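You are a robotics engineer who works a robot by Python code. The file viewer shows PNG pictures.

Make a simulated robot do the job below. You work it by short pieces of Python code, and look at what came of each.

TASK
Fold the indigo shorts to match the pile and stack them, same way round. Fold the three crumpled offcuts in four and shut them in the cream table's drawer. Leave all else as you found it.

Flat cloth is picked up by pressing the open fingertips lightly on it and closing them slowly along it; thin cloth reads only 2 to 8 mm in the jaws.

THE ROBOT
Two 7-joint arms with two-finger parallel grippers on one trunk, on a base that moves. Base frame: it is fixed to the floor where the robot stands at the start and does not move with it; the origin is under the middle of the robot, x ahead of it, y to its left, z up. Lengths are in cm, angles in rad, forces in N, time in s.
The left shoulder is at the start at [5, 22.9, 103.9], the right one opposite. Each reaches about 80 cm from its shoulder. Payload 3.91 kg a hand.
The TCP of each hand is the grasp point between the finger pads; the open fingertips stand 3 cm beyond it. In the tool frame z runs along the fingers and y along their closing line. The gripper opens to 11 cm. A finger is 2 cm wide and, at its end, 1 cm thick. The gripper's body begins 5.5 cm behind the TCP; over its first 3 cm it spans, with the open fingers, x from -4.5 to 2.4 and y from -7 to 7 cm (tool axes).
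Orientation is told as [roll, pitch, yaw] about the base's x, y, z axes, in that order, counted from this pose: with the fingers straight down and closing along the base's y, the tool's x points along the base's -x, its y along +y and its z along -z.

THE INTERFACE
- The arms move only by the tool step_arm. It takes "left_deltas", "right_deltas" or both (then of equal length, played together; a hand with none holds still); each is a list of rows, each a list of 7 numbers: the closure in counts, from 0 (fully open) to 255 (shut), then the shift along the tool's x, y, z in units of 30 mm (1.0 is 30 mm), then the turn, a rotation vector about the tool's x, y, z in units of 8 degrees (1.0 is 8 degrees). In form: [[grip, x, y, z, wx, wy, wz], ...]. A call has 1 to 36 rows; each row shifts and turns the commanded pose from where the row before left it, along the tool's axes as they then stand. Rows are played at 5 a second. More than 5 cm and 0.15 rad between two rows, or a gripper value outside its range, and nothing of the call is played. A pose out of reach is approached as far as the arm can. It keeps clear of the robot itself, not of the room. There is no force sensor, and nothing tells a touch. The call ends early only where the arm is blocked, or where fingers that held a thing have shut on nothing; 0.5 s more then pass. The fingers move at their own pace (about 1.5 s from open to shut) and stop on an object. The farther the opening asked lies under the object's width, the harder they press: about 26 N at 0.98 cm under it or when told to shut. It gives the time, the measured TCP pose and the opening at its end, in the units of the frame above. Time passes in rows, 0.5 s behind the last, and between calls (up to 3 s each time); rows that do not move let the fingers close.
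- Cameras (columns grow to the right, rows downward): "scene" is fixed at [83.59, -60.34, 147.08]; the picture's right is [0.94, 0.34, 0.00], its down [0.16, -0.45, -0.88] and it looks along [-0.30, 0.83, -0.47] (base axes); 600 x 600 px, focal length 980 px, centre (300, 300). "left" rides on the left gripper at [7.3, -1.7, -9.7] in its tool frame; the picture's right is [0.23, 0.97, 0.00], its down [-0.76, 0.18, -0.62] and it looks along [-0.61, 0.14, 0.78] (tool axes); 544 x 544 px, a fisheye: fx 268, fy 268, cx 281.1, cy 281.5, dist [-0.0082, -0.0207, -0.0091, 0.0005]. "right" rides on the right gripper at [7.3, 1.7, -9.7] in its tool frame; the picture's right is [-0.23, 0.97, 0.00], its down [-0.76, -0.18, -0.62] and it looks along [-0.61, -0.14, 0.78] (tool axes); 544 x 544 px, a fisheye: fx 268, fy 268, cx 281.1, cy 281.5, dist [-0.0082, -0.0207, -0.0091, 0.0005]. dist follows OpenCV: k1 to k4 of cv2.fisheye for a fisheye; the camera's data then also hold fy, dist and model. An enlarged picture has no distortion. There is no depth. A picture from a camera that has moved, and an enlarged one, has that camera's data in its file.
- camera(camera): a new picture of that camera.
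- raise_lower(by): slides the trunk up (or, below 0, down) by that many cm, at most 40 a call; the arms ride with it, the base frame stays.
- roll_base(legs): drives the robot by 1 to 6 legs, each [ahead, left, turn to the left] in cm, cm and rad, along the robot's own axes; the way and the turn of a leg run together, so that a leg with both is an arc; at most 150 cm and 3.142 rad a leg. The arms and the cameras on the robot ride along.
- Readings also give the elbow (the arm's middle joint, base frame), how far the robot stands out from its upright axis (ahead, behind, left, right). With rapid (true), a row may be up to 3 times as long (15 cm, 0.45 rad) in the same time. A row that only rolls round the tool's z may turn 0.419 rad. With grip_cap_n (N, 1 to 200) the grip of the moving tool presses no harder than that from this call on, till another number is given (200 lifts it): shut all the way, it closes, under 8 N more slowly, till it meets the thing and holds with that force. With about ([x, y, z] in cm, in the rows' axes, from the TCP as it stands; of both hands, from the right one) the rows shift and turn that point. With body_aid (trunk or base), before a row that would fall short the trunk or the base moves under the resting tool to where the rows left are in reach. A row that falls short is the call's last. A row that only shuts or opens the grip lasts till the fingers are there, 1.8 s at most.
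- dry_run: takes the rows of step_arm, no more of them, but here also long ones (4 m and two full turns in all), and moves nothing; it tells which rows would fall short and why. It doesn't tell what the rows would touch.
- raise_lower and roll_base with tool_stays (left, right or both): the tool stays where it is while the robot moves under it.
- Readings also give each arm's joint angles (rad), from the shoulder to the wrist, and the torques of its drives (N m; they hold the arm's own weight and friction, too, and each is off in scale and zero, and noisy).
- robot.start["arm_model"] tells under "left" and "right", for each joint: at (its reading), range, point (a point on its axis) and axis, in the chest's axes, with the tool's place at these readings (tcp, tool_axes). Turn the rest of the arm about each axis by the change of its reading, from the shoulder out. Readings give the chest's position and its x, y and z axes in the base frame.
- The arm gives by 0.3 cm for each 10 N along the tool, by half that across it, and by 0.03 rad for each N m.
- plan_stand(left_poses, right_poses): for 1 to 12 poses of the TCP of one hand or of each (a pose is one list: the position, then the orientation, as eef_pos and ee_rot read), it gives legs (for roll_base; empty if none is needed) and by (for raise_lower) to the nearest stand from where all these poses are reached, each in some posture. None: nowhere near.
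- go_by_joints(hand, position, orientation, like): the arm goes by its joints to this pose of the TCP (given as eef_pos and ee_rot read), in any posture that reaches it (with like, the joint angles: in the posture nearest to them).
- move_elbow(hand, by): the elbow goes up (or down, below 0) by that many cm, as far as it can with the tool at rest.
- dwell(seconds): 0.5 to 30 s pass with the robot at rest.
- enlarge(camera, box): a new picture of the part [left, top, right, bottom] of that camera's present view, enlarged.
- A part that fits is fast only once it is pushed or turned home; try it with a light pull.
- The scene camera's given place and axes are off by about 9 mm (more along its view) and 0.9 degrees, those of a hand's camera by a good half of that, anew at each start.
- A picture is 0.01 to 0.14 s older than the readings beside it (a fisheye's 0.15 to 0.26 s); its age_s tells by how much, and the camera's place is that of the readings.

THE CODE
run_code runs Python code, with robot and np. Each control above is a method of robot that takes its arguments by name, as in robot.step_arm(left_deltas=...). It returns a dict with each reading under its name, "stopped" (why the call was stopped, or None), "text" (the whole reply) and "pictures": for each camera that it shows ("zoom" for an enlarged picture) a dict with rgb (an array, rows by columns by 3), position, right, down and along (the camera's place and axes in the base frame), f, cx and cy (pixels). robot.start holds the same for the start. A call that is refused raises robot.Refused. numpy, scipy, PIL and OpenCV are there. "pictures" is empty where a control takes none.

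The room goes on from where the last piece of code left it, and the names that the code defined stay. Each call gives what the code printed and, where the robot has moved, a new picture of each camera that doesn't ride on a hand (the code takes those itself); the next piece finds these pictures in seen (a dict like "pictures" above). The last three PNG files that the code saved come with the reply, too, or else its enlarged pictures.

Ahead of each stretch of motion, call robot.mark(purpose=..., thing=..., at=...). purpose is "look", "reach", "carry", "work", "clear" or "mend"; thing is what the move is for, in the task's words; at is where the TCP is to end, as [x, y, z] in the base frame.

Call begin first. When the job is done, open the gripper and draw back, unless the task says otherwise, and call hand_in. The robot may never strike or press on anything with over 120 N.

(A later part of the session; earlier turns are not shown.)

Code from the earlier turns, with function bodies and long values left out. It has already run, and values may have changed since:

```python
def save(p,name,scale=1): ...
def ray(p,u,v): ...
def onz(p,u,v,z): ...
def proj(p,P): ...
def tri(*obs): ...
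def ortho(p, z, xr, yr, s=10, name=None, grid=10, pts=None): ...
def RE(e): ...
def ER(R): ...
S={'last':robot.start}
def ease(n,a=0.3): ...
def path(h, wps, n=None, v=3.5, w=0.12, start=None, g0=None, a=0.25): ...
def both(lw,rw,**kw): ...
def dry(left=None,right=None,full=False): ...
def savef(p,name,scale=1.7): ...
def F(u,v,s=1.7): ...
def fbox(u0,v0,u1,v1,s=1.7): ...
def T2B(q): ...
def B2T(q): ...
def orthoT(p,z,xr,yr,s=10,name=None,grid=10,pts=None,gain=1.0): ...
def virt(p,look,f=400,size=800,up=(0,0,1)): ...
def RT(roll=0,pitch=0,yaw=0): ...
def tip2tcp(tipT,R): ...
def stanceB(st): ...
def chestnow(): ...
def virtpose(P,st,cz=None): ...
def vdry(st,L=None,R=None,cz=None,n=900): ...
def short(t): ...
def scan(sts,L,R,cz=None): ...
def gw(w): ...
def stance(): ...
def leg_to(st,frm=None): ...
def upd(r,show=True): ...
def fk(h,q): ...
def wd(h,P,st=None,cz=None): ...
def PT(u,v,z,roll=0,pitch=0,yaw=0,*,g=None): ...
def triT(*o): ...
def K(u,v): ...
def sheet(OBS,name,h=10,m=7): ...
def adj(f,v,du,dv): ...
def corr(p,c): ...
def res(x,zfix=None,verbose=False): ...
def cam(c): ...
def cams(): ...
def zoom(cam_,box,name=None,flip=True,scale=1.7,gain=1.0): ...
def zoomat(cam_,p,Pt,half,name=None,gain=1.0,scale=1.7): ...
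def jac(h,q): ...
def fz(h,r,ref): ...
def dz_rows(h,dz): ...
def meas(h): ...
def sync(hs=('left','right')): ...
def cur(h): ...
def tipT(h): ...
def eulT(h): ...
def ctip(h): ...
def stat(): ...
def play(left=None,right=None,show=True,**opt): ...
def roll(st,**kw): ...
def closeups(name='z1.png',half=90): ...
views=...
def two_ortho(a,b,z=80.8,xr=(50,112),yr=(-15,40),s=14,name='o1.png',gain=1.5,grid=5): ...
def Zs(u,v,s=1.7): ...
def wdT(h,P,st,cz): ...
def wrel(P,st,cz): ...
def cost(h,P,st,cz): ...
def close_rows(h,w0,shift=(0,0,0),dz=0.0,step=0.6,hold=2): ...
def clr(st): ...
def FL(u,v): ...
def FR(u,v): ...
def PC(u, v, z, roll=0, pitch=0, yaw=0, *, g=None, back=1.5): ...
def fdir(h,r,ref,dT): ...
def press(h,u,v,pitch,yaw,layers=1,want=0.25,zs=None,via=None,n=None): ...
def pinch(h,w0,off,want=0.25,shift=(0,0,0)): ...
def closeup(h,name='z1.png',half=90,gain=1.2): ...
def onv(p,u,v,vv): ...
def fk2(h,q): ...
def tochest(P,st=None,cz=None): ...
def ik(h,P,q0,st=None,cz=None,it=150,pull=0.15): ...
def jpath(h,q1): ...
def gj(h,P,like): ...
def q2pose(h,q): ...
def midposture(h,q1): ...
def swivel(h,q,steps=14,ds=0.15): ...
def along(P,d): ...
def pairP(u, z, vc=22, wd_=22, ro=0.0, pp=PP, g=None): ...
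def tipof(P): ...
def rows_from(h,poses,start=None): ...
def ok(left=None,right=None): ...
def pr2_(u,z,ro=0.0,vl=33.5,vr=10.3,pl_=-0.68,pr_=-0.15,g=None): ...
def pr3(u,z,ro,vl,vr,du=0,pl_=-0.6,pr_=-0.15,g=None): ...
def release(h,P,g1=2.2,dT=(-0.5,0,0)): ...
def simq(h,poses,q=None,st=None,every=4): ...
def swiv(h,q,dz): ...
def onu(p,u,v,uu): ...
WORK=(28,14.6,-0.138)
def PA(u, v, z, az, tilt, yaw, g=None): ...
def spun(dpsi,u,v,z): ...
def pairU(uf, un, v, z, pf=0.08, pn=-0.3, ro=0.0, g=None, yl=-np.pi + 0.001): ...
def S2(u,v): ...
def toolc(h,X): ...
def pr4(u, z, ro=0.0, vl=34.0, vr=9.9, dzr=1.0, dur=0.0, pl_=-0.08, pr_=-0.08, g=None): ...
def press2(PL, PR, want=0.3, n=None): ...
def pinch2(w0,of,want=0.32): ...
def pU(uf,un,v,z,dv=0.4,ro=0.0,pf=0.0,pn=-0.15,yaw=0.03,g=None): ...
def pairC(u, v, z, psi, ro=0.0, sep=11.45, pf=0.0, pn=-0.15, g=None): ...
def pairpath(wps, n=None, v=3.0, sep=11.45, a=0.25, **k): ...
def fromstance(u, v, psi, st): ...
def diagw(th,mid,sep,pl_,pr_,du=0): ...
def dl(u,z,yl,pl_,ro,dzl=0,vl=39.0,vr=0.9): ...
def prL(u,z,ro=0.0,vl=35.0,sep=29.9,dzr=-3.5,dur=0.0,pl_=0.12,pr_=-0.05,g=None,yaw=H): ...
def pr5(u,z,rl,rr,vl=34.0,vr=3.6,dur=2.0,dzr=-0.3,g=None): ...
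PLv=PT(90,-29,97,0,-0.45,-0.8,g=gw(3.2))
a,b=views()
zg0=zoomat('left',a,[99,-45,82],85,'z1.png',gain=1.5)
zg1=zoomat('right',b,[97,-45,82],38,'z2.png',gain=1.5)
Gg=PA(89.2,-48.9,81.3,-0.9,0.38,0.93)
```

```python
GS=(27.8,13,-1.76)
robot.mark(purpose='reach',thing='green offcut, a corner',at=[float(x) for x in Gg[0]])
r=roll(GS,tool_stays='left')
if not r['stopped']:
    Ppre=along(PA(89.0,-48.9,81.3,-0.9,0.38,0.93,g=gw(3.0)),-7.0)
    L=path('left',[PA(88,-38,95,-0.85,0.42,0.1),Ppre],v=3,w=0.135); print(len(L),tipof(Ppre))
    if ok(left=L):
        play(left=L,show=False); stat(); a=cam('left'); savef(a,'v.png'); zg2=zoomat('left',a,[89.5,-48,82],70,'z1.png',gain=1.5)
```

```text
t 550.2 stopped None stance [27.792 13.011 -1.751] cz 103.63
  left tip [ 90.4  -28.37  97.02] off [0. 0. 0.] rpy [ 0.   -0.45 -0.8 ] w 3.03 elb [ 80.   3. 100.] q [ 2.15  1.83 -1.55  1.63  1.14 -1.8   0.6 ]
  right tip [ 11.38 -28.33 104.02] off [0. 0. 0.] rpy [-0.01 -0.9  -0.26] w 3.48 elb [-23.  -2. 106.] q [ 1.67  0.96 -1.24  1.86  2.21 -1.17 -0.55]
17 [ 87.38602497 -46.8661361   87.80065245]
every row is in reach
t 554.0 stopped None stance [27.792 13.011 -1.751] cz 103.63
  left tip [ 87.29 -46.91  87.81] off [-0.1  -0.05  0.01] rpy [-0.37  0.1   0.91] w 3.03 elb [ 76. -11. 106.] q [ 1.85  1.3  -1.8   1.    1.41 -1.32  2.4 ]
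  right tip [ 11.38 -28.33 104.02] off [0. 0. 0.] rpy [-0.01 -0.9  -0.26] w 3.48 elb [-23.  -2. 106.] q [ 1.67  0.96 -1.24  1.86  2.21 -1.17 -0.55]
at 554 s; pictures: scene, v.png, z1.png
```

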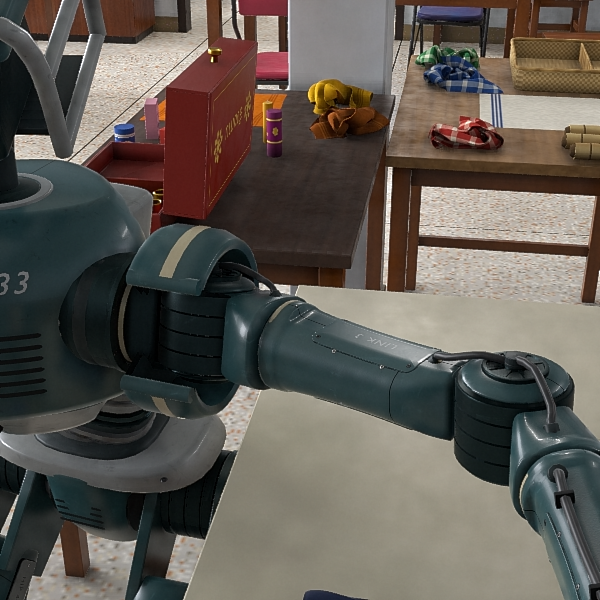

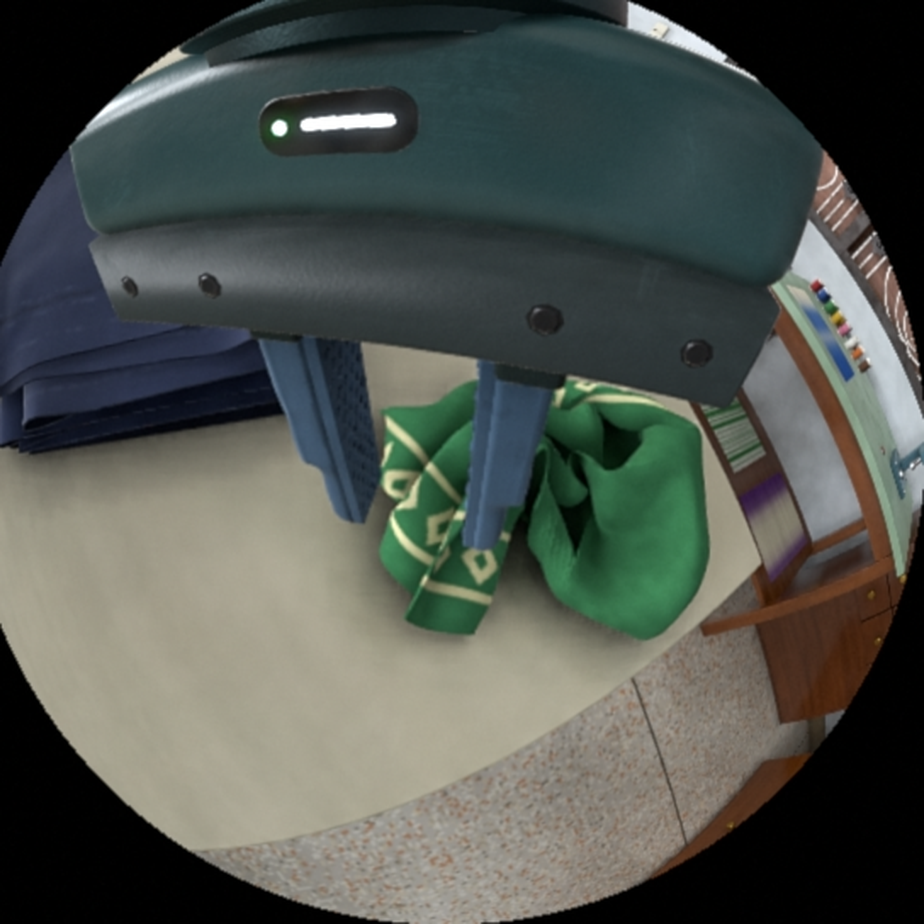

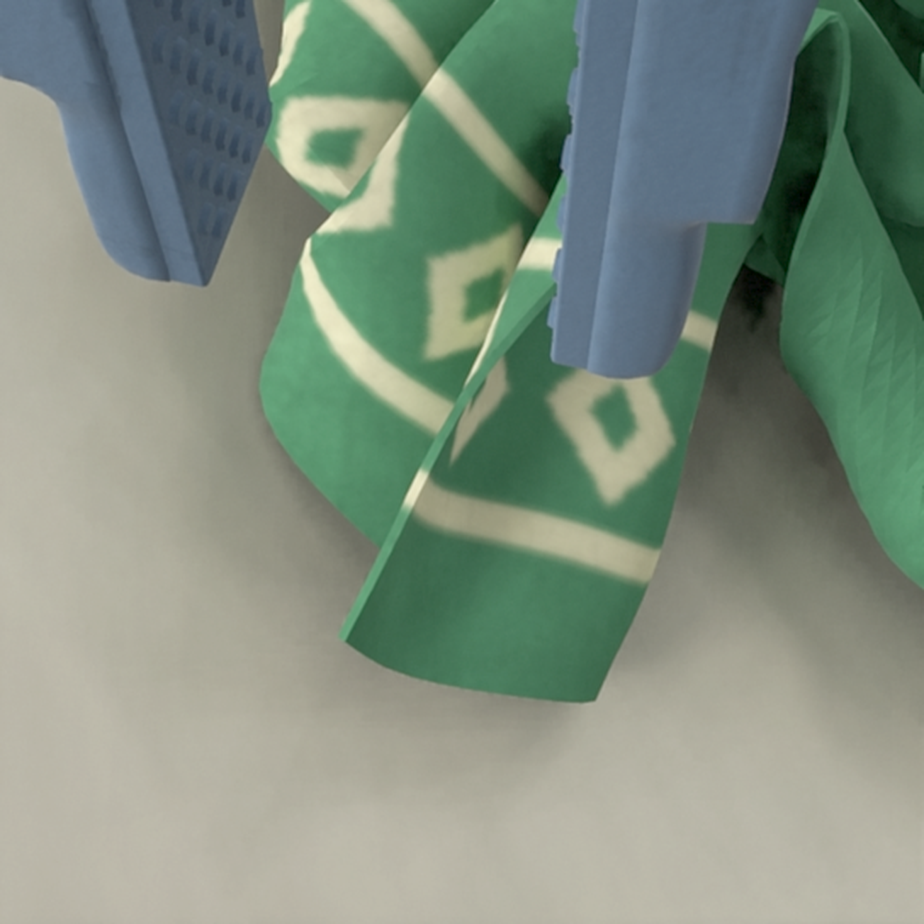

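```python
print('corner',triT((zg0,*F(848,589)),(zg2,*F(342,637))),triT((zg1,*F(695,488)),(zg2,*F(342,637))))
print('stripe/edge',triT((zg0,*F(790,551)),(zg2,*F(415,488))))
print('inner stripe/edge',triT((zg0,*F(655,521)),(zg2,*F(522,252))))
print('fold',triT((zg1,*F(690,505)),(zg2,*F(595,702))))
print('pleat dia',[B2T(onz(zg2,*F(475,293),zz)).round(1) for zz in(81,82,83)])
for nm,px in(('fold',(595,702)),('stripe fold',(655,565)),('stripe bend',(440,512)),('stripe mid',(540,535)),('pleat edge',(380,545)),('pleat edge2',(262,390)),('pleat stripe',(440,415))):
    print(nm,[B2T(onz(zg2,*F(*px),zz)).round(1) for zz in(80.5,81.3,82)])
print(B2T(zg2['position']))
```

```text
corner (array([ 87.42, -49.97,  82.05]), [0.27, 0.27]) (array([ 87.12, -49.89,  82.19]), [0.09, 0.09])
stripe/edge (array([ 88.58, -48.72,  82.89]), [0.31, 0.31])
inner stripe/edge (array([ 91.02, -46.37,  82.84]), [0.31, 0.31])
fold (array([ 90.66, -51.19,  80.49]), [0.69, 0.69])
pleat dia [array([ 90.7, -46.4,  81. ]), array([ 90.2, -46.6,  82. ]), array([ 89.8, -46.8,  83. ])]
fold [array([ 90.5, -51.9,  80.5]), array([ 90.2, -51.8,  81.3]), array([ 89.9, -51.7,  82. ])]
stripe fold [array([ 92. , -50.6,  80.5]), array([ 91.6, -50.6,  81.3]), array([ 91.3, -50.5,  82. ])]
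stripe bend [array([ 89.3, -49. ,  80.5]), array([ 89. , -49. ,  81.3]), array([ 88.8, -49. ,  82. ])]
stripe mid [array([ 90.6, -49.7,  80.5]), array([ 90.2, -49.7,  81.3]), array([ 89.9, -49.7,  82. ])]
pleat edge [array([ 88.4, -49.1,  80.5]), array([ 88.1, -49.1,  81.3]), array([ 87.9, -49.2,  82. ])]
pleat edge2 [array([ 87.5, -46.7,  80.5]), array([ 87.3, -46.9,  81.3]), array([ 87.1, -47. ,  82. ])]
pleat stripe [array([ 89.8, -47.8,  80.5]), array([ 89.5, -47.9,  81.3]), array([ 89.2, -47.9,  82. ])]
[ 81.92211717 -50.00806177 100.80967566]
at 554 s; pictures: none, as the robot has not moved
```

```python
PLg=PA(88.55,-49.4,81.35,-0.9,0.35,0.89,g=gw(2.3))
print(wd('left',PLg))
L=path('left',[along(PLg,-3),along(PLg,-0.6)],v=1.8,w=0.1)
robot.mark(purpose='reach',thing='green offcut, a corner',at=[float(x) for x in PLg[0]])
if ok(left=L+[PLg]):
    play(left=L,show=False); stat(); zl=closeup('left','z1.png',half=70,gain=1.6); savef(cam('left'),'v.png')
```

```text
58.7
every row is in reach
t 555.3 stopped None stance [27.792 13.011 -1.751] cz 103.63
  left tip [ 88.33 -49.26  81.92] off [-0.09 -0.02  0.01] rpy [-0.34  0.08  0.88] w 2.33 elb [ 74. -15. 104.] q [ 1.65  1.16 -1.78  0.73  1.55 -1.18  2.24]
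  right tip [ 11.38 -28.33 104.02] off [0. 0. 0.] rpy [-0.01 -0.9  -0.26] w 3.48 elb [-23.  -2. 106.] q [ 1.67  0.96 -1.24  1.86  2.21 -1.17 -0.55]
at 555 s; pictures: scene, z1.png, v.png
```

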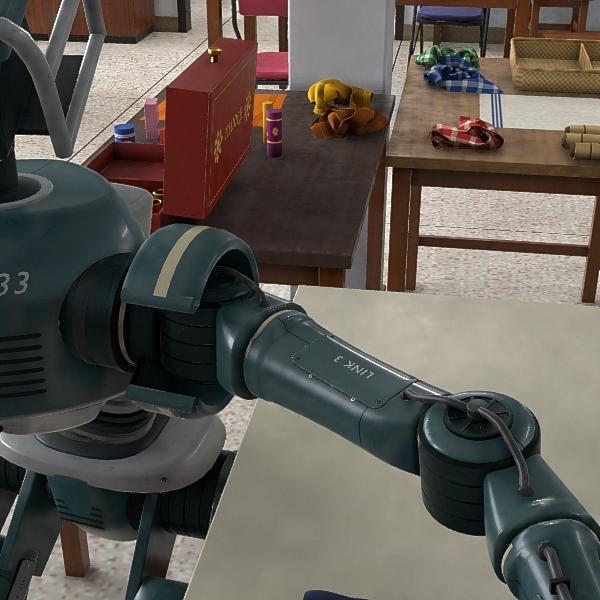

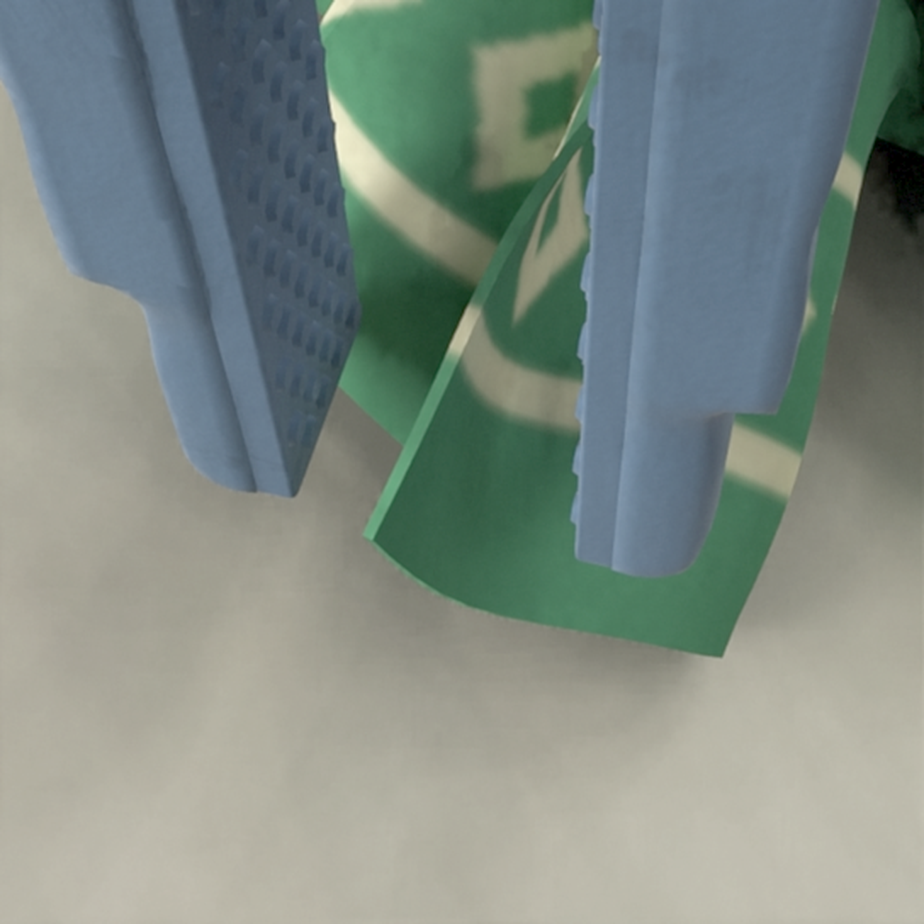

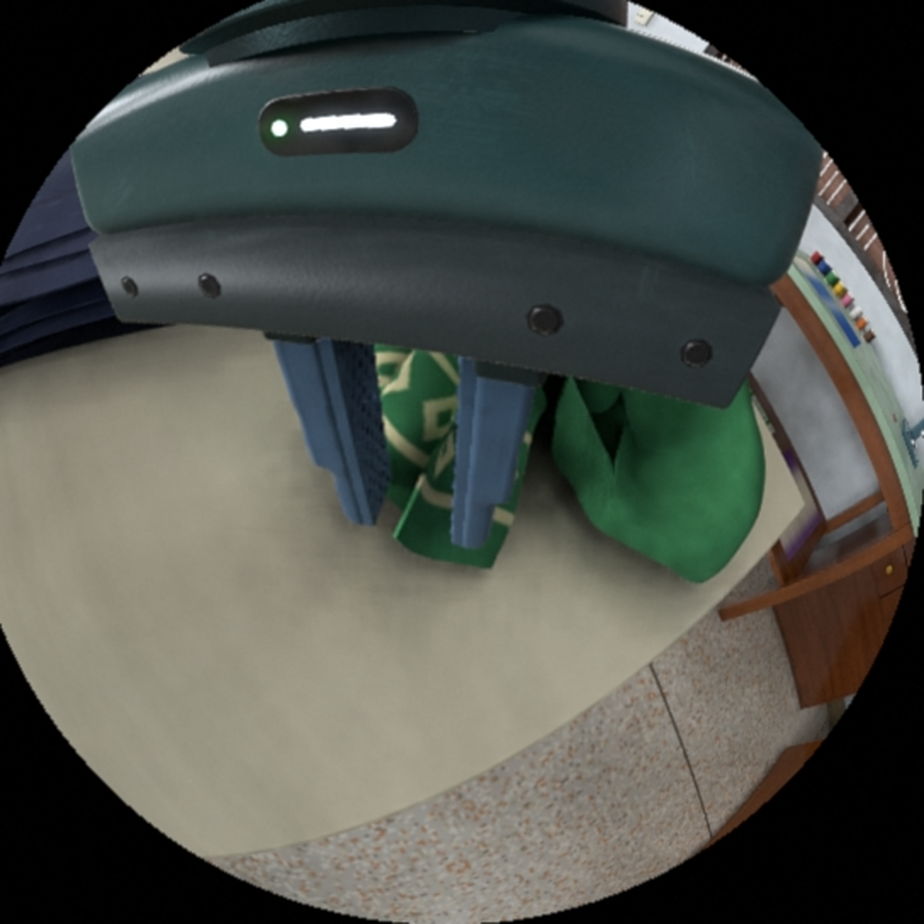

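```python
PLg=PA(88.6,-49.4,81.2,-0.9,0.35,0.89,g=gw(2.3))
play(left=path('left',[PLg],n=3),show=False); print('off',(tipT('left')-ctip('left')).round(2))
play(left=close_rows('left',2.3,shift=(0.3,-0.25,0.05),step=0.8,hold=1),show=False); stat()
zl=closeup('left','z1.png',half=70,gain=1.6)
```

```text
off [-0.04 -0.   -0.01]
t 557.6 stopped None stance [27.774 13.025 -1.751] cz 103.63
  left tip [ 88.83 -49.73  81.38] off [-0.07 -0.08  0.13] rpy [-0.34  0.08  0.88] w 0.18 elb [ 73. -16. 104.] q [ 1.62  1.12 -1.77  0.64  1.58 -1.17  2.18]
  right tip [ 11.36 -28.32 104.02] off [-0.02  0.01  0.  ] rpy [-0.01 -0.9  -0.26] w 3.48 elb [-23.  -2. 106.] q [ 1.67  0.96 -1.24  1.86  2.21 -1.17 -0.55]
at 558 s; pictures: scene, z1.png
```

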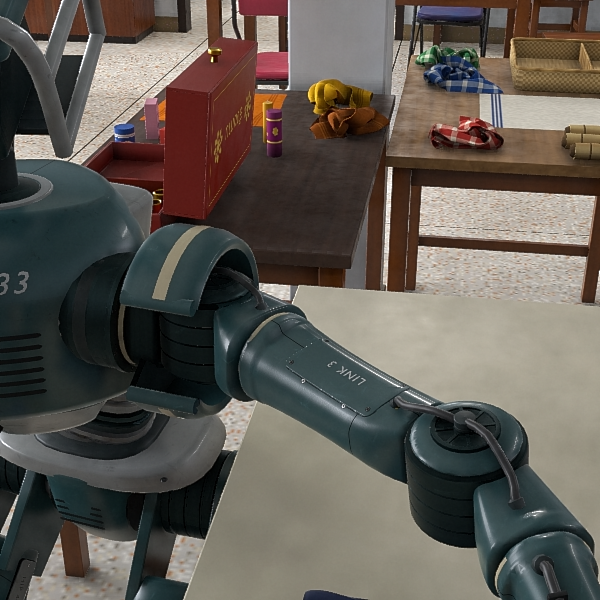

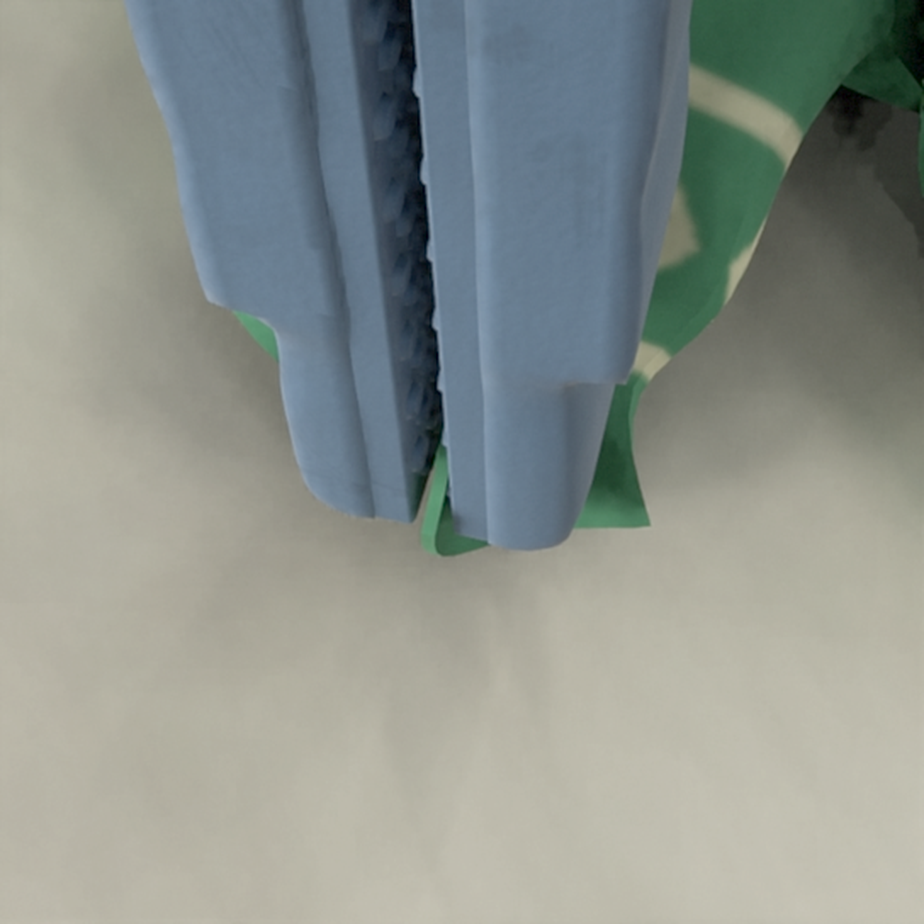

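```python
Lw=[PA(89.6,-49,87,-0.9,0.45,0.75),PA(92.5,-47.5,98,-0.88,0.62,0.25),PA(94.5,-46.5,112,-0.85,0.88,-0.35),PA(94,-46,124,-0.85,1.05,-0.75),PA(91,-44,131.5,-0.9,1.1,-0.95)]
L=path('left',Lw,v=3.6,w=0.135); print(len(L),[wd('left',p) for p in L[::3]]); simq('left',L,every=5)
robot.mark(purpose='carry',thing='green offcut to the free part of the table',at=[float(x) for x in L[-1][0]])
if ok(left=L):
    play(left=L,show=False); stat(); a,b=views(); zr=zoomat('right',b,[91,-44,108],75,'z1.png',gain=1.5)
```

```text
21 [58.8, 56.9, 55.9, 55.4, 55.5, 57.0, 57.9]
0 [ 1.65  1.15 -1.78  0.69  1.55 -1.17  2.19] [20. 50.  1.]
5 [ 1.92  1.3  -1.77  0.95  1.29 -1.27  1.9 ] [15. 52.  3.]
10 [ 2.18  1.32 -1.72  1.01  1.05 -1.35  1.25] [13. 52.  5.]
15 [ 2.43  1.16 -1.69  0.87  0.91 -1.35  0.53] [14. 51. 11.]
20 [ 2.57  1.02 -1.67  0.77  0.9  -1.42  0.23] [15. 48. 15.]
every row is in reach
t 562.2 stopped None stance [27.803 13.019 -1.751] cz 103.64
  left tip [ 91.01 -44.05 131.48] off [ 0.01 -0.05 -0.02] rpy [ 0.09 -1.1  -1.01] w 0.18 elb [ 73. -10. 118.] q [ 2.57  1.02 -1.68  0.78  0.91 -1.41  0.24]
  right tip [ 11.39 -28.34 104.02] off [ 0.01 -0.    0.  ] rpy [-0.01 -0.9  -0.26] w 3.48 elb [-23.  -2. 106.] q [ 1.67  0.96 -1.24  1.86  2.21 -1.17 -0.55]
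at 565 s; pictures: scene, v.png, z1.png
```

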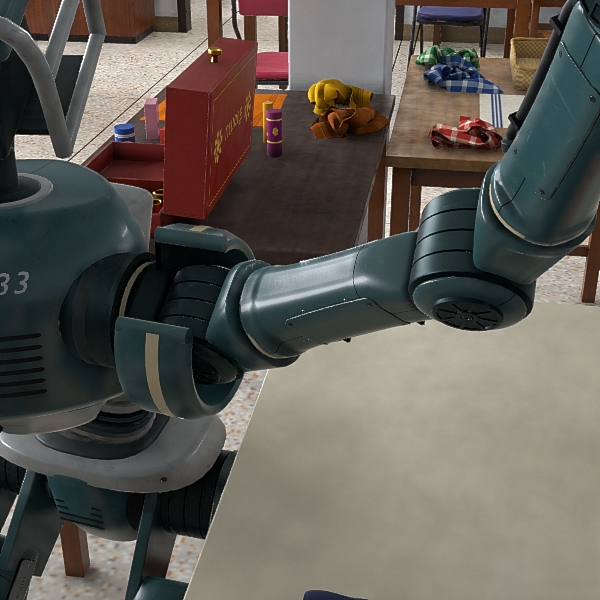

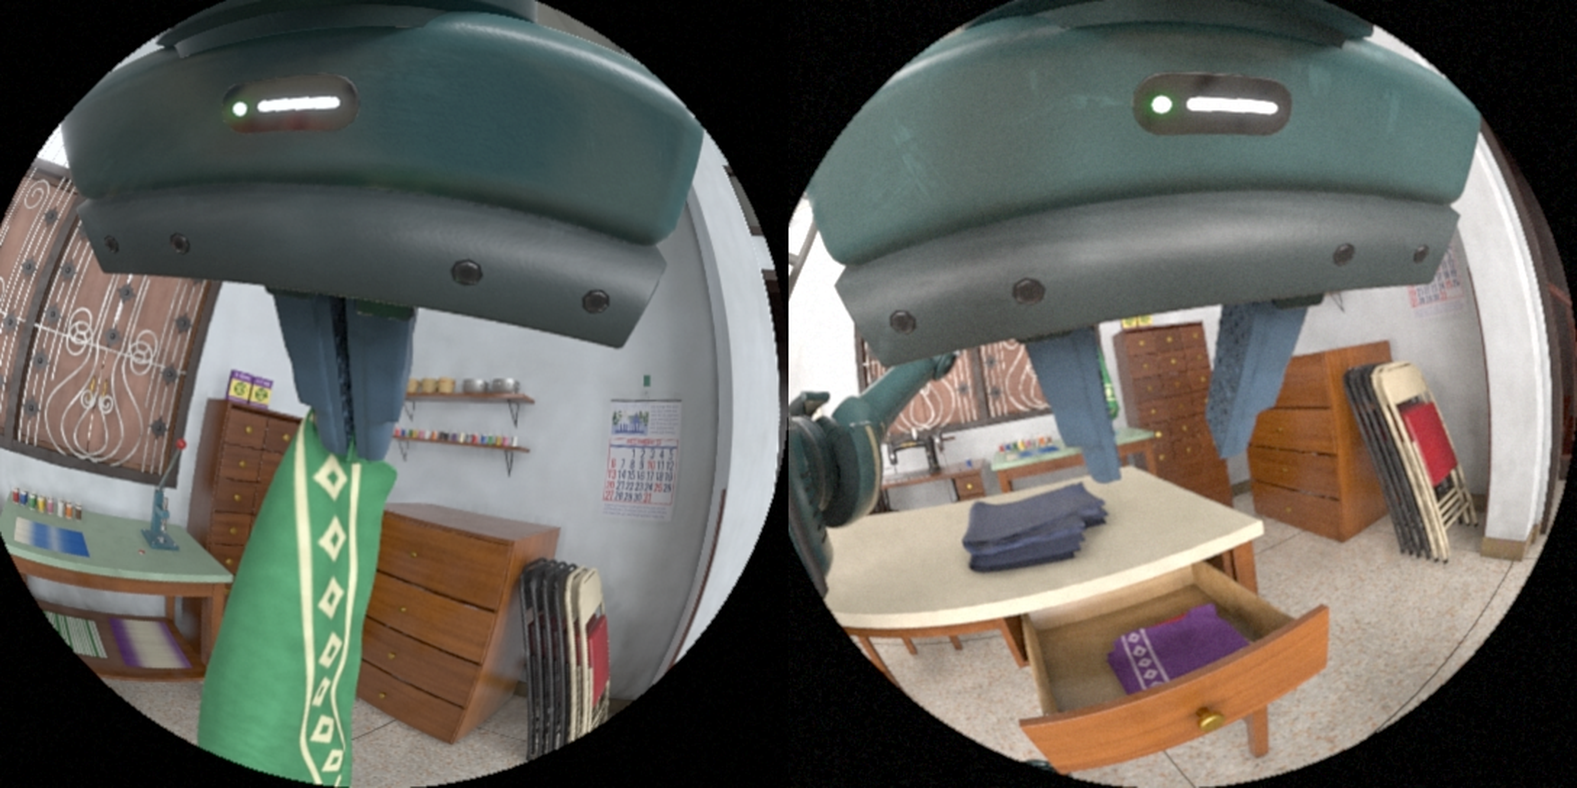

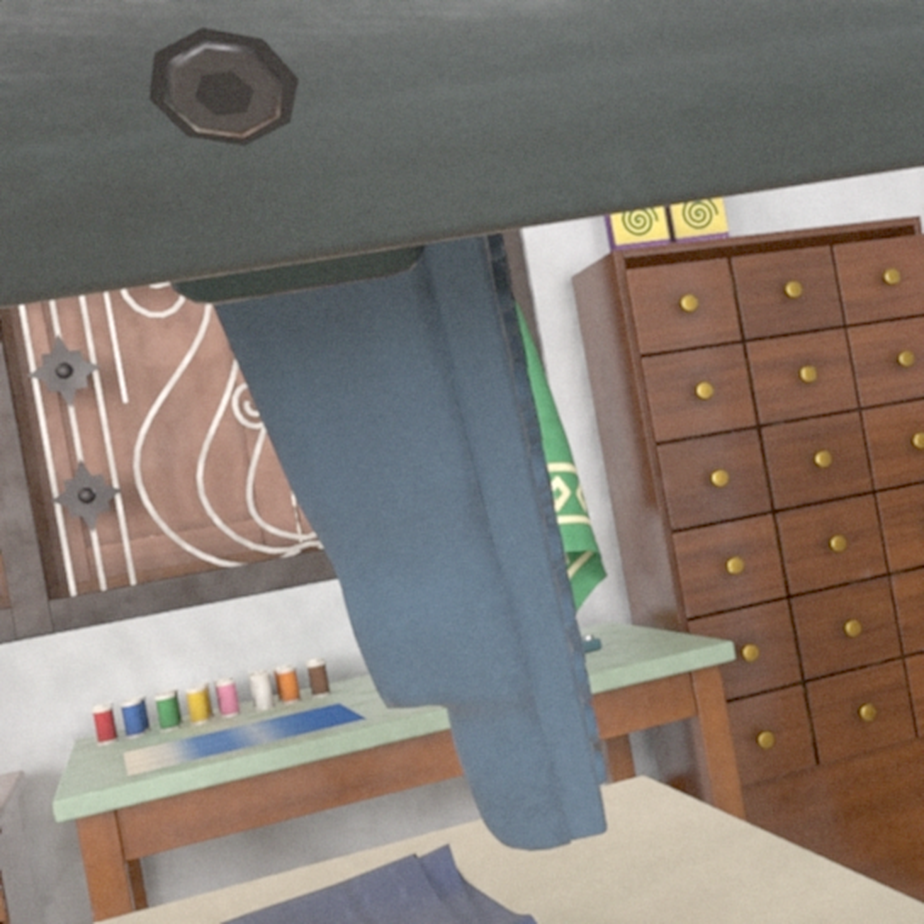

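```python
PLh=virtpose(PT(71,29,131.5,0,-0.95,-0.5,g=255),WORK); print(tipof(PLh).round(1))
L=path('left',[PA(72,-36,132,-1.45,1.02,-1.5),PLh],v=4.2,w=0.13)
print(len(L),[wd('left',p) for p in L[::3]]); simq('left',L,every=6)
robot.mark(purpose='carry',thing='green offcut to the free part of the table',at=[float(x) for x in PT(71,29,131.5,0,-0.95,-0.5)[0]])
if ok(left=L):
    play(left=L,show=False)
    if not S['last']['stopped']:
        roll(WORK); robot.dwell(seconds=0.5); a,b=views()
        zs=zoom('scene',[330,0,600,380],'z1.png',gain=1.5)
        zr=zoomat('right',b,[71,29,102],75,'z2.png',gain=1.6)
```

```text
[ 40.4 -30.6 131.5]
16 [57.3, 53.1, 49.2, 46.3, 45.0, 45.0]
0 [ 2.59  1.05 -1.67  0.84  0.92 -1.45  0.23] [14. 49. 15.]
6 [ 2.69  1.17 -1.51  1.4   1.36 -1.79  0.29] [11. 51. 13.]
12 [ 2.6   0.95 -1.4   1.62  1.79 -1.69  0.55] [15. 47. 17.]
15 [ 2.57  0.87 -1.38  1.62  1.85 -1.61  0.58] [16. 45. 18.]
every row is in reach
t 573.6 stopped None stance [27.88  14.716 -0.141] cz 103.73
  left tip [ 70.92  28.99 131.61] off [0. 0. 0.] rpy [ 0.   -0.95 -0.5 ] w 0.18 elb [ 51.  57. 122.] q [ 2.54  0.86 -1.34  1.62  1.83 -1.64  0.59]
  right tip [ 6.9840e+01 -6.0000e-02  1.0405e+02] off [0. 0. 0.] rpy [-0.01 -0.9   1.35] w 3.48 elb [ 45. -35. 106.] q [ 1.67  0.96 -1.24  1.86  2.21 -1.16 -0.55]
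at 578 s; pictures: scene, v.png, z1.png, z2.png
```

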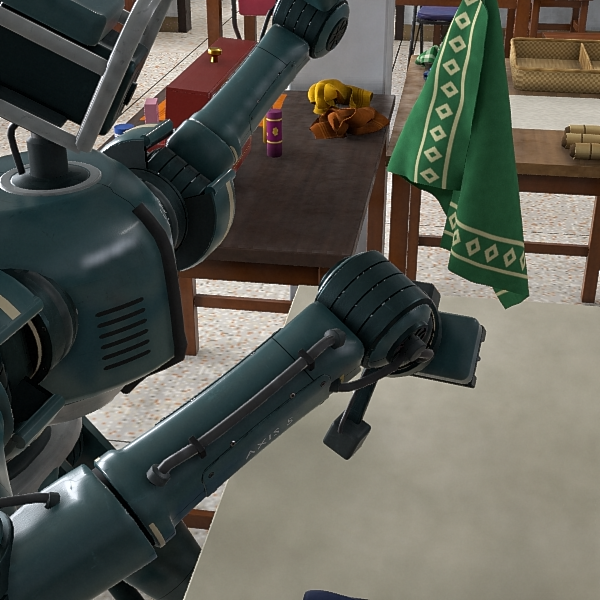

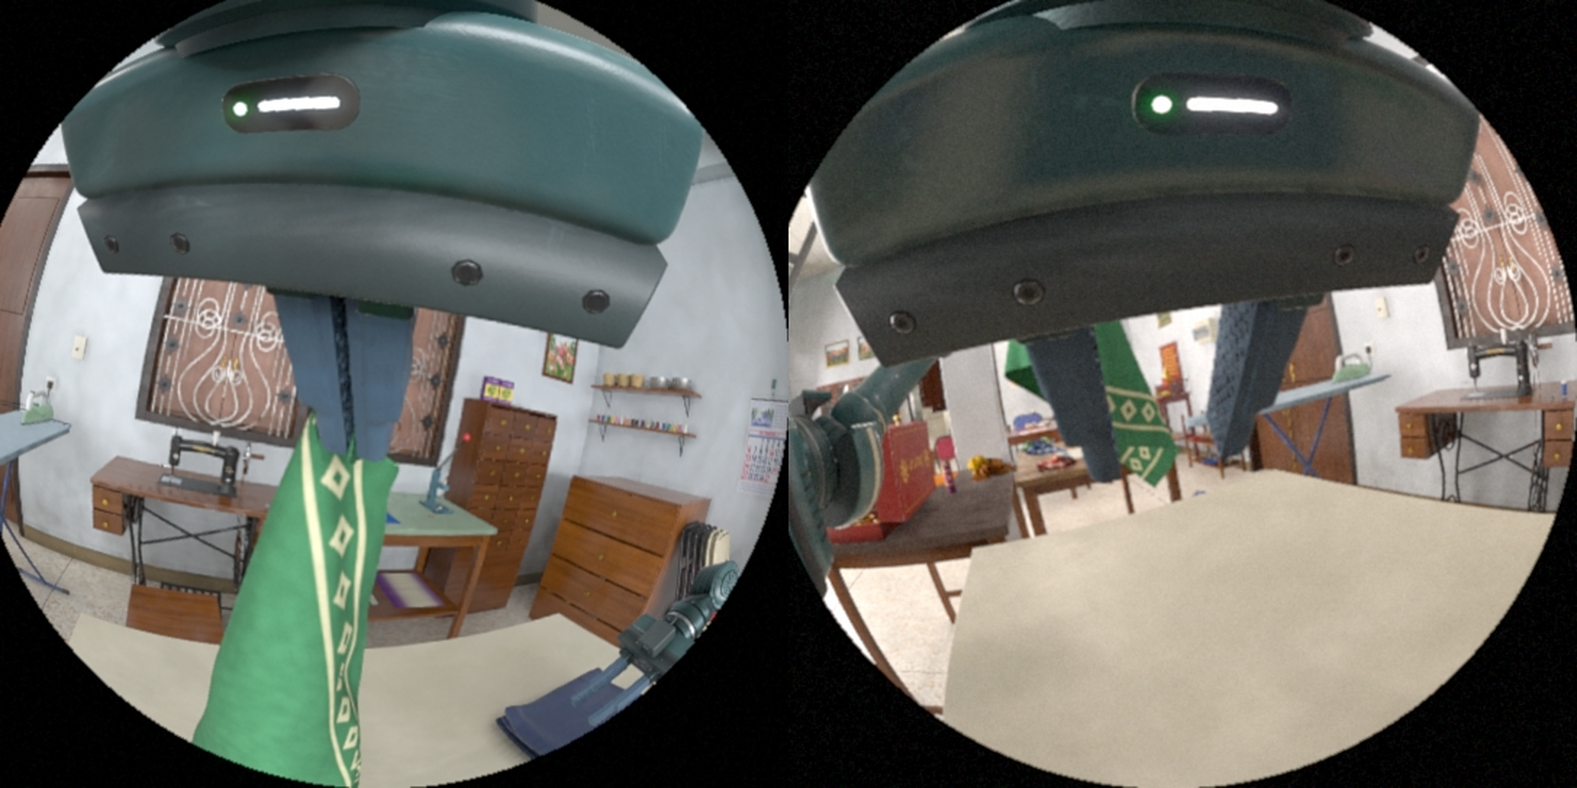

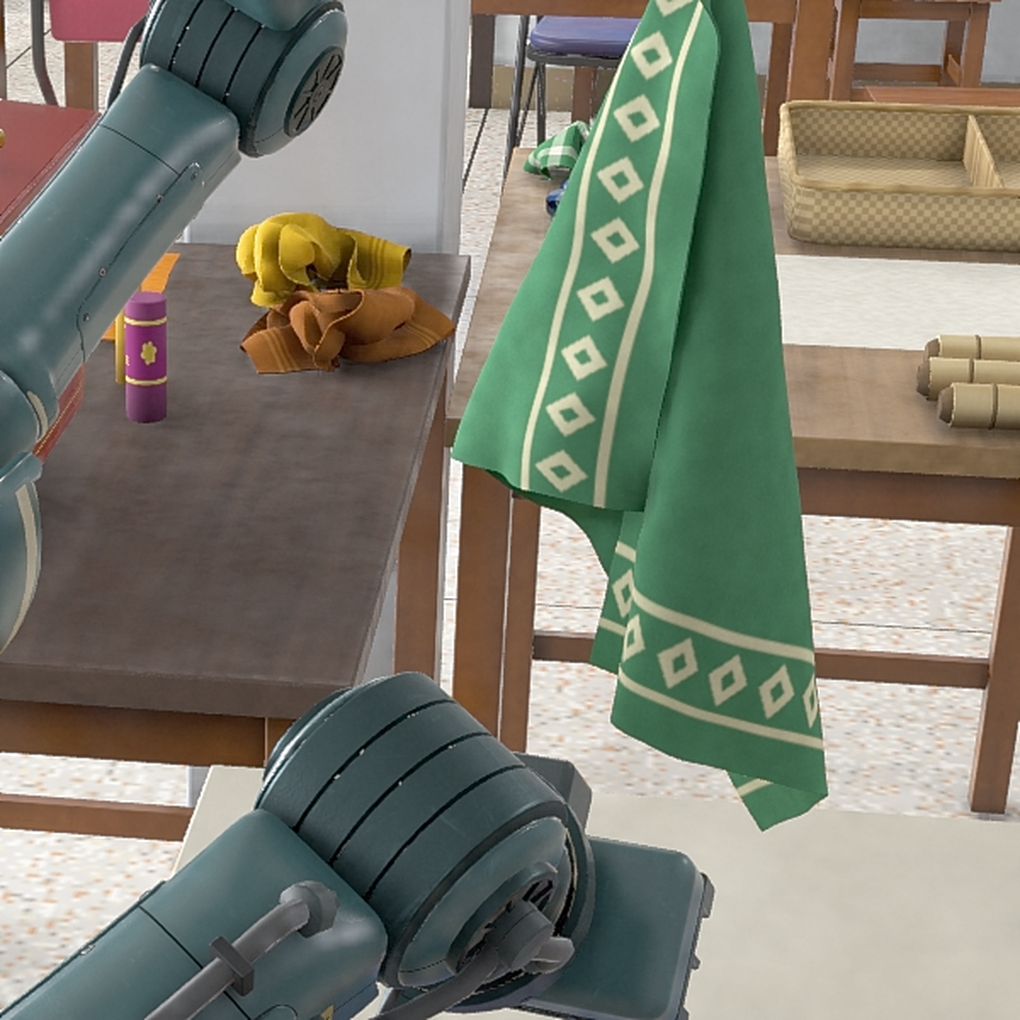

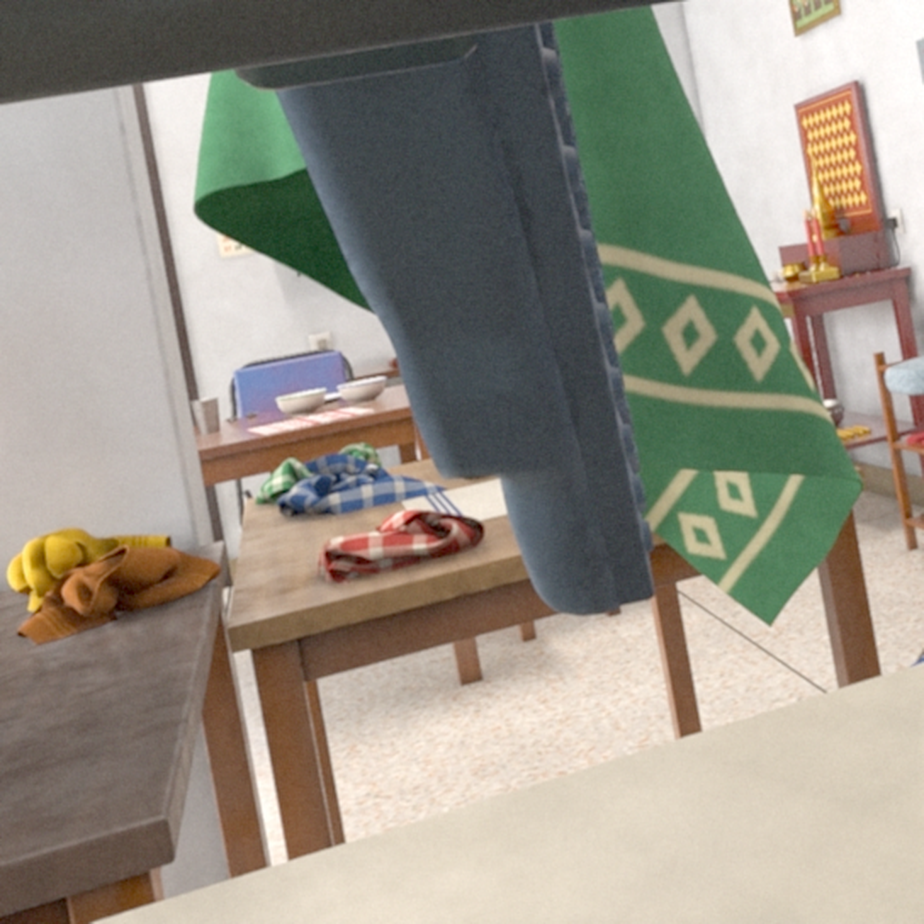

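```python
zs0=zs
zs=zoom('scene',[410,150,520,260],'z1.png',gain=1.5)
zr=zoomat('right',b,[71,29,102],75,None)
c=FL(330,700); zl=zoom('left',[int(c[0]-70),0,int(c[0]+70),140],'z2.png',gain=1.3)
print('tail',triT((zs0,*Zs(762,831)),(zr,*F(771,625))))
print('fold R',triT((zs0,*Zs(828,797)),(zr,*F(862,487))))
print('lobe L',triT((zs0,*Zs(452,457)),(zr,*F(195,210))))
print('dia',triT((zs0,*Zs(776,694)),(zr,*F(759,345))),triT((zs0,*Zs(728,679)),(zr,*F(689,335))),triT((zs0,*Zs(678,664)),(zr,*F(617,320))))
for vv in(22,24,26,28): print(onv(zs0,*Zs(645,510),vv),onv(zs0,*Zs(592,663),vv+4),onv(zs0,*Zs(612,720),vv))
```

```text
tail (array([78.56, 31.86, 93.15]), [0.14, 0.14])
fold R (array([80.58, 26.28, 97.93]), [0.28, 0.28])
lobe L (array([ 63.77,  32.09, 109.68]), [0.3, 0.3])
dia (array([ 77.87,  25.32, 102.87]), [0.28, 0.28]) (array([ 75.83,  24.92, 103.57]), [0.32, 0.32]) (array([ 73.74,  24.08, 104.43]), [0.32, 0.32])
[ 72.2  22.  111.5] [ 70.6  26.  103.2] [ 71.5  22.  102.5]
[ 72.2  24.  110.8] [ 70.6  28.  102.3] [ 71.6  24.  101.6]
[ 72.2  26.  110. ] [ 70.6  30.  101.5] [ 71.6  26.  100.7]
[ 72.3  28.  109.3] [ 70.6  32.  100.6] [71.6 28.  99.8]
at 578 s; pictures: z1.png, z2.png
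```

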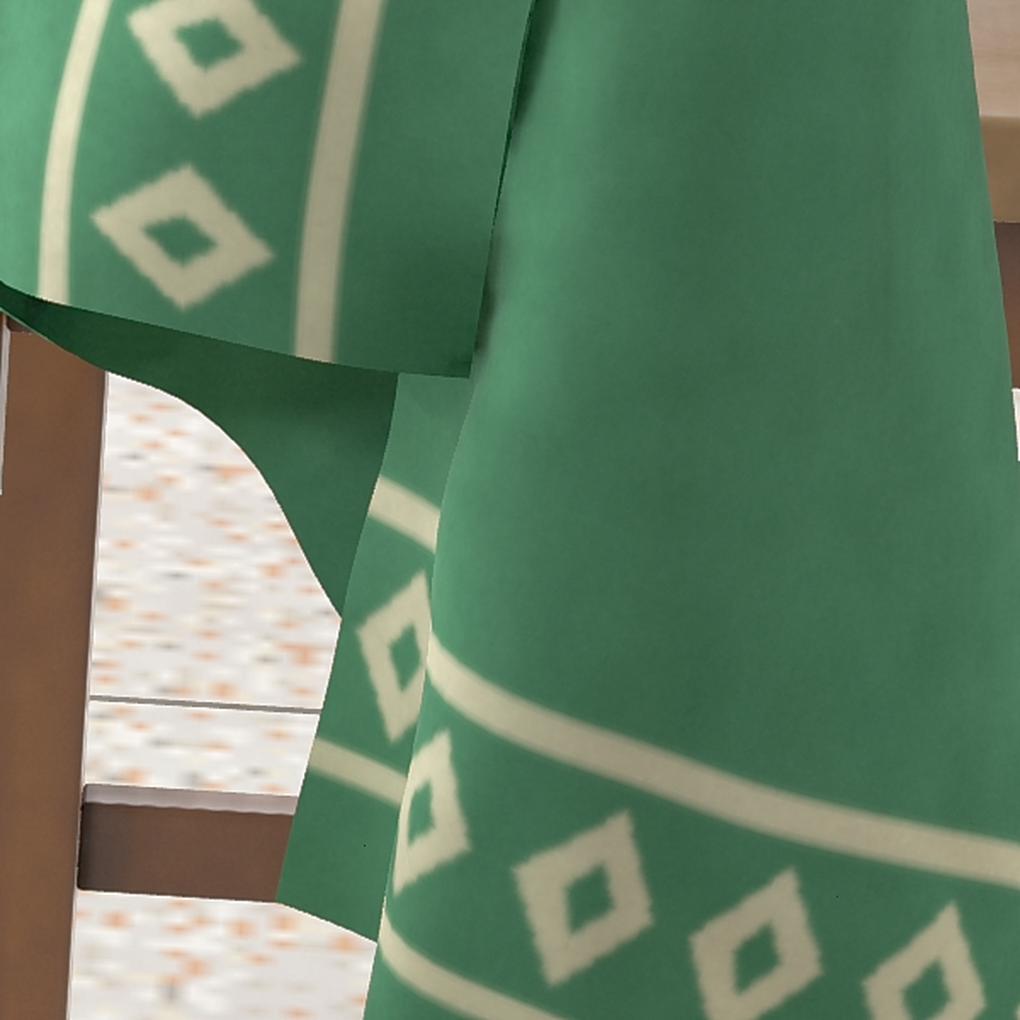

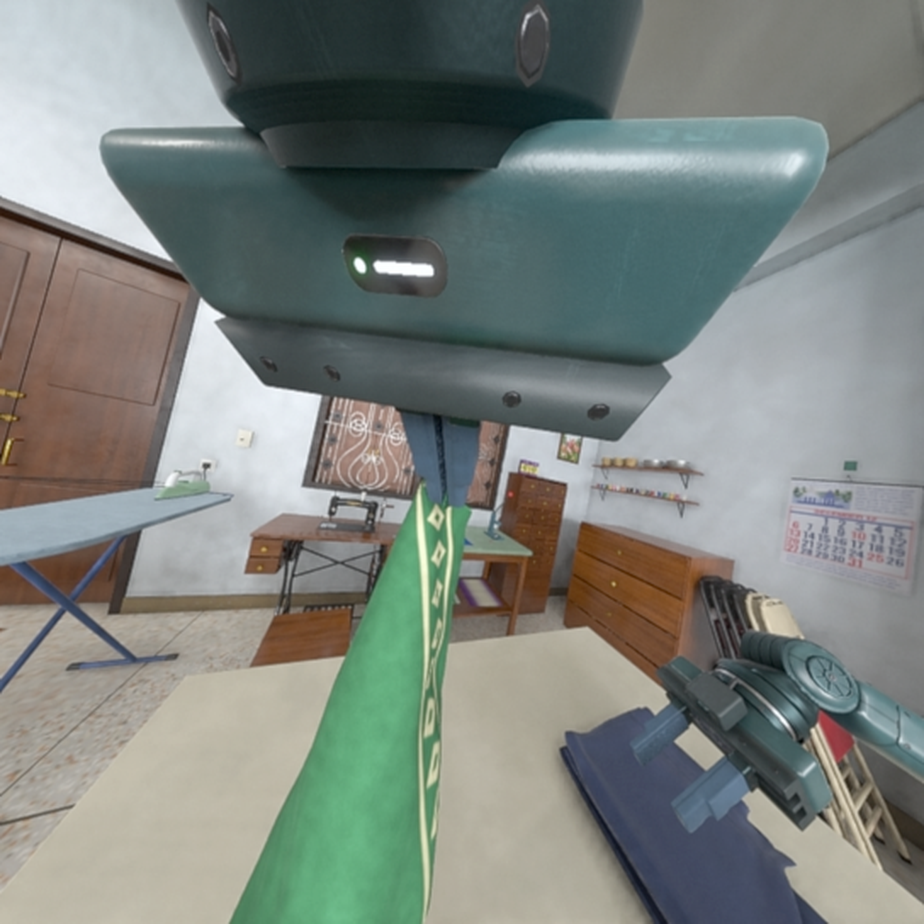

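```python
PLs=PT(75,23,131.5,0,-0.95,0.6); PRa=PT(66,17,103.8,0,-1.5,0.45,g=gw(3.0))
L,R=both([PLs],[PT(66,9,103.8,0,-1.25,0.9),PRa],v=2.2,w=0.085,a=0.4)
print(len(L),wd('left',PLs),wd('right',PRa)); simq('right',R+[along(PRa,13)],every=5)
robot.mark(purpose='reach',thing='green offcut, the next corner',at=T2B([75,21.5,103.6]).tolist())
if ok(L,R+[along(PRa,4),along(PRa,8),along(PRa,12)]) :
    play(L,R,show=False); stat(); b=cam('right'); savef(b,'v.png')
    zr=zoomat('right',b,[76,22,104],70,'z2.png',gain=1.5); s0=cam('scene'); zs=zoomat('scene',s0,[75,22,105],80,'z1.png',gain=1.5)
```

```text
17 52.9 23.2
0 [ 1.67  0.97 -1.24  1.88  2.2  -1.13 -0.53] [ 24. -47.   2.]
5 [ 1.68  1.06 -1.31  2.22  1.88 -0.73 -0.07] [ 22. -49.   2.]
10 [ 1.54  0.74 -1.3   2.55  0.55 -1.03  1.24] [ 29. -42.  -0.]
15 [ 1.5   0.32 -1.43  2.51  0.13 -1.59  1.44] [ 35. -31.  -2.]
17 [ 1.48  0.19 -1.47  2.03  0.07 -1.25  1.43] [ 36. -27.  -2.]
Traceback (most recent call last):
  File "code227", line 5, in <module>
    if ok(L,R+[along(PRa,4),along(PRa,8),along(PRa,12)]) :
       ~~^^^^^^^^^^^^^^^^^^^^^^^^^^^^^^^^^^^^^^^^^^^^^^^
  File "code82", line 10, in ok
    return 'every row' in dry(left,right)['text']
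                          ~~~^^^^^^^^^^^^
  File "code5", line 48, in dry
    r=robot.dry_run(**kw); print(r['text'][:1500]); return r
Refused: give rows for one hand, or as many for the one as for the other
at 578 s; pictures: none, as the robot has not moved
```

```python
PLs=PT(75.5,26.5,129.5,0,-0.95,1.0); PRa=PT(70,18,101.8,0,-1.48,0.85,g=gw(3.0))
L,R=both([PLs],[PT(68.5,9,102,0,-1.25,1.1),PRa],v=2.2,w=0.1,a=0.4)
print(len(L),wd('left',PLs),wd('right',PRa)); simq('left',L,every=5); simq('right',R+[along(PRa,13)],every=5)
robot.mark(purpose='reach',thing='green offcut, the next corner',at=T2B([76.5,25.5,101.6]).tolist())
if ok(L+[L[-1]]*3,R+[along(PRa,4),along(PRa,8),along(PRa,12)]) :
    play(L,R,show=False); stat(); b=cam('right'); savef(b,'v.png')
    zr=zoomat('right',b,[77,26,102],70,'z2.png',gain=1.5); s0=cam('scene'); zs=zoomat('scene',s0,[75,25,103],80,'z1.png',gain=1.5)
```

```text
20 54.9 27.9
0 [ 2.54  0.85 -1.34  1.62  1.81 -1.64  0.61] [17. 45. 18.]
5 [ 2.6   0.75 -1.44  1.63  1.67 -1.73  0.88] [17. 42. 21.]
10 [ 2.65  0.47 -1.63  1.5   1.52 -1.95  1.28] [19. 35. 25.]
15 [ 2.61  0.2  -1.79  1.19  1.47 -2.16  1.51] [21. 27. 26.]
19 [ 2.58  0.1  -1.85  1.04  1.46 -2.23  1.55] [22. 24. 26.]
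0 [ 1.66  0.96 -1.24  1.87  2.2  -1.14 -0.54] [ 24. -47.   2.]
5 [ 1.61  1.01 -1.26  2.06  2.09 -0.86 -0.39] [ 23. -48.   1.]
10 [ 1.59  0.95 -1.42  2.28  1.37 -0.43  0.33] [ 25. -47.   1.]
15 [ 1.26  0.67 -1.22  2.34  0.53 -0.7   0.93] [ 29. -41.  -7.]
20 [ 1.23  0.2  -1.27  1.85  0.29 -0.69  0.95] [ 34. -27. -10.]
every row is in reach
t 582.1 stopped None stance [27.925 14.686 -0.141] cz 103.72
  left tip [ 75.56  26.46 129.5 ] off [ 0.06 -0.04  0.  ] rpy [-0.   -0.95  1.  ] w 0.18 elb [ 48.  34. 132.] q [ 2.77  0.01 -2.24  1.04  1.83 -2.01  1.53]
  right tip [ 69.99  17.99 101.75] off [-0.01 -0.01 -0.05] rpy [ 0.02 -1.48  0.83] w 3.18 elb [ 53. -27.  94.] q [ 1.2   0.56 -1.21  2.33  0.35 -0.8   1.  ]
at 582 s; pictures: scene, v.png, z2.png, z1.png
```

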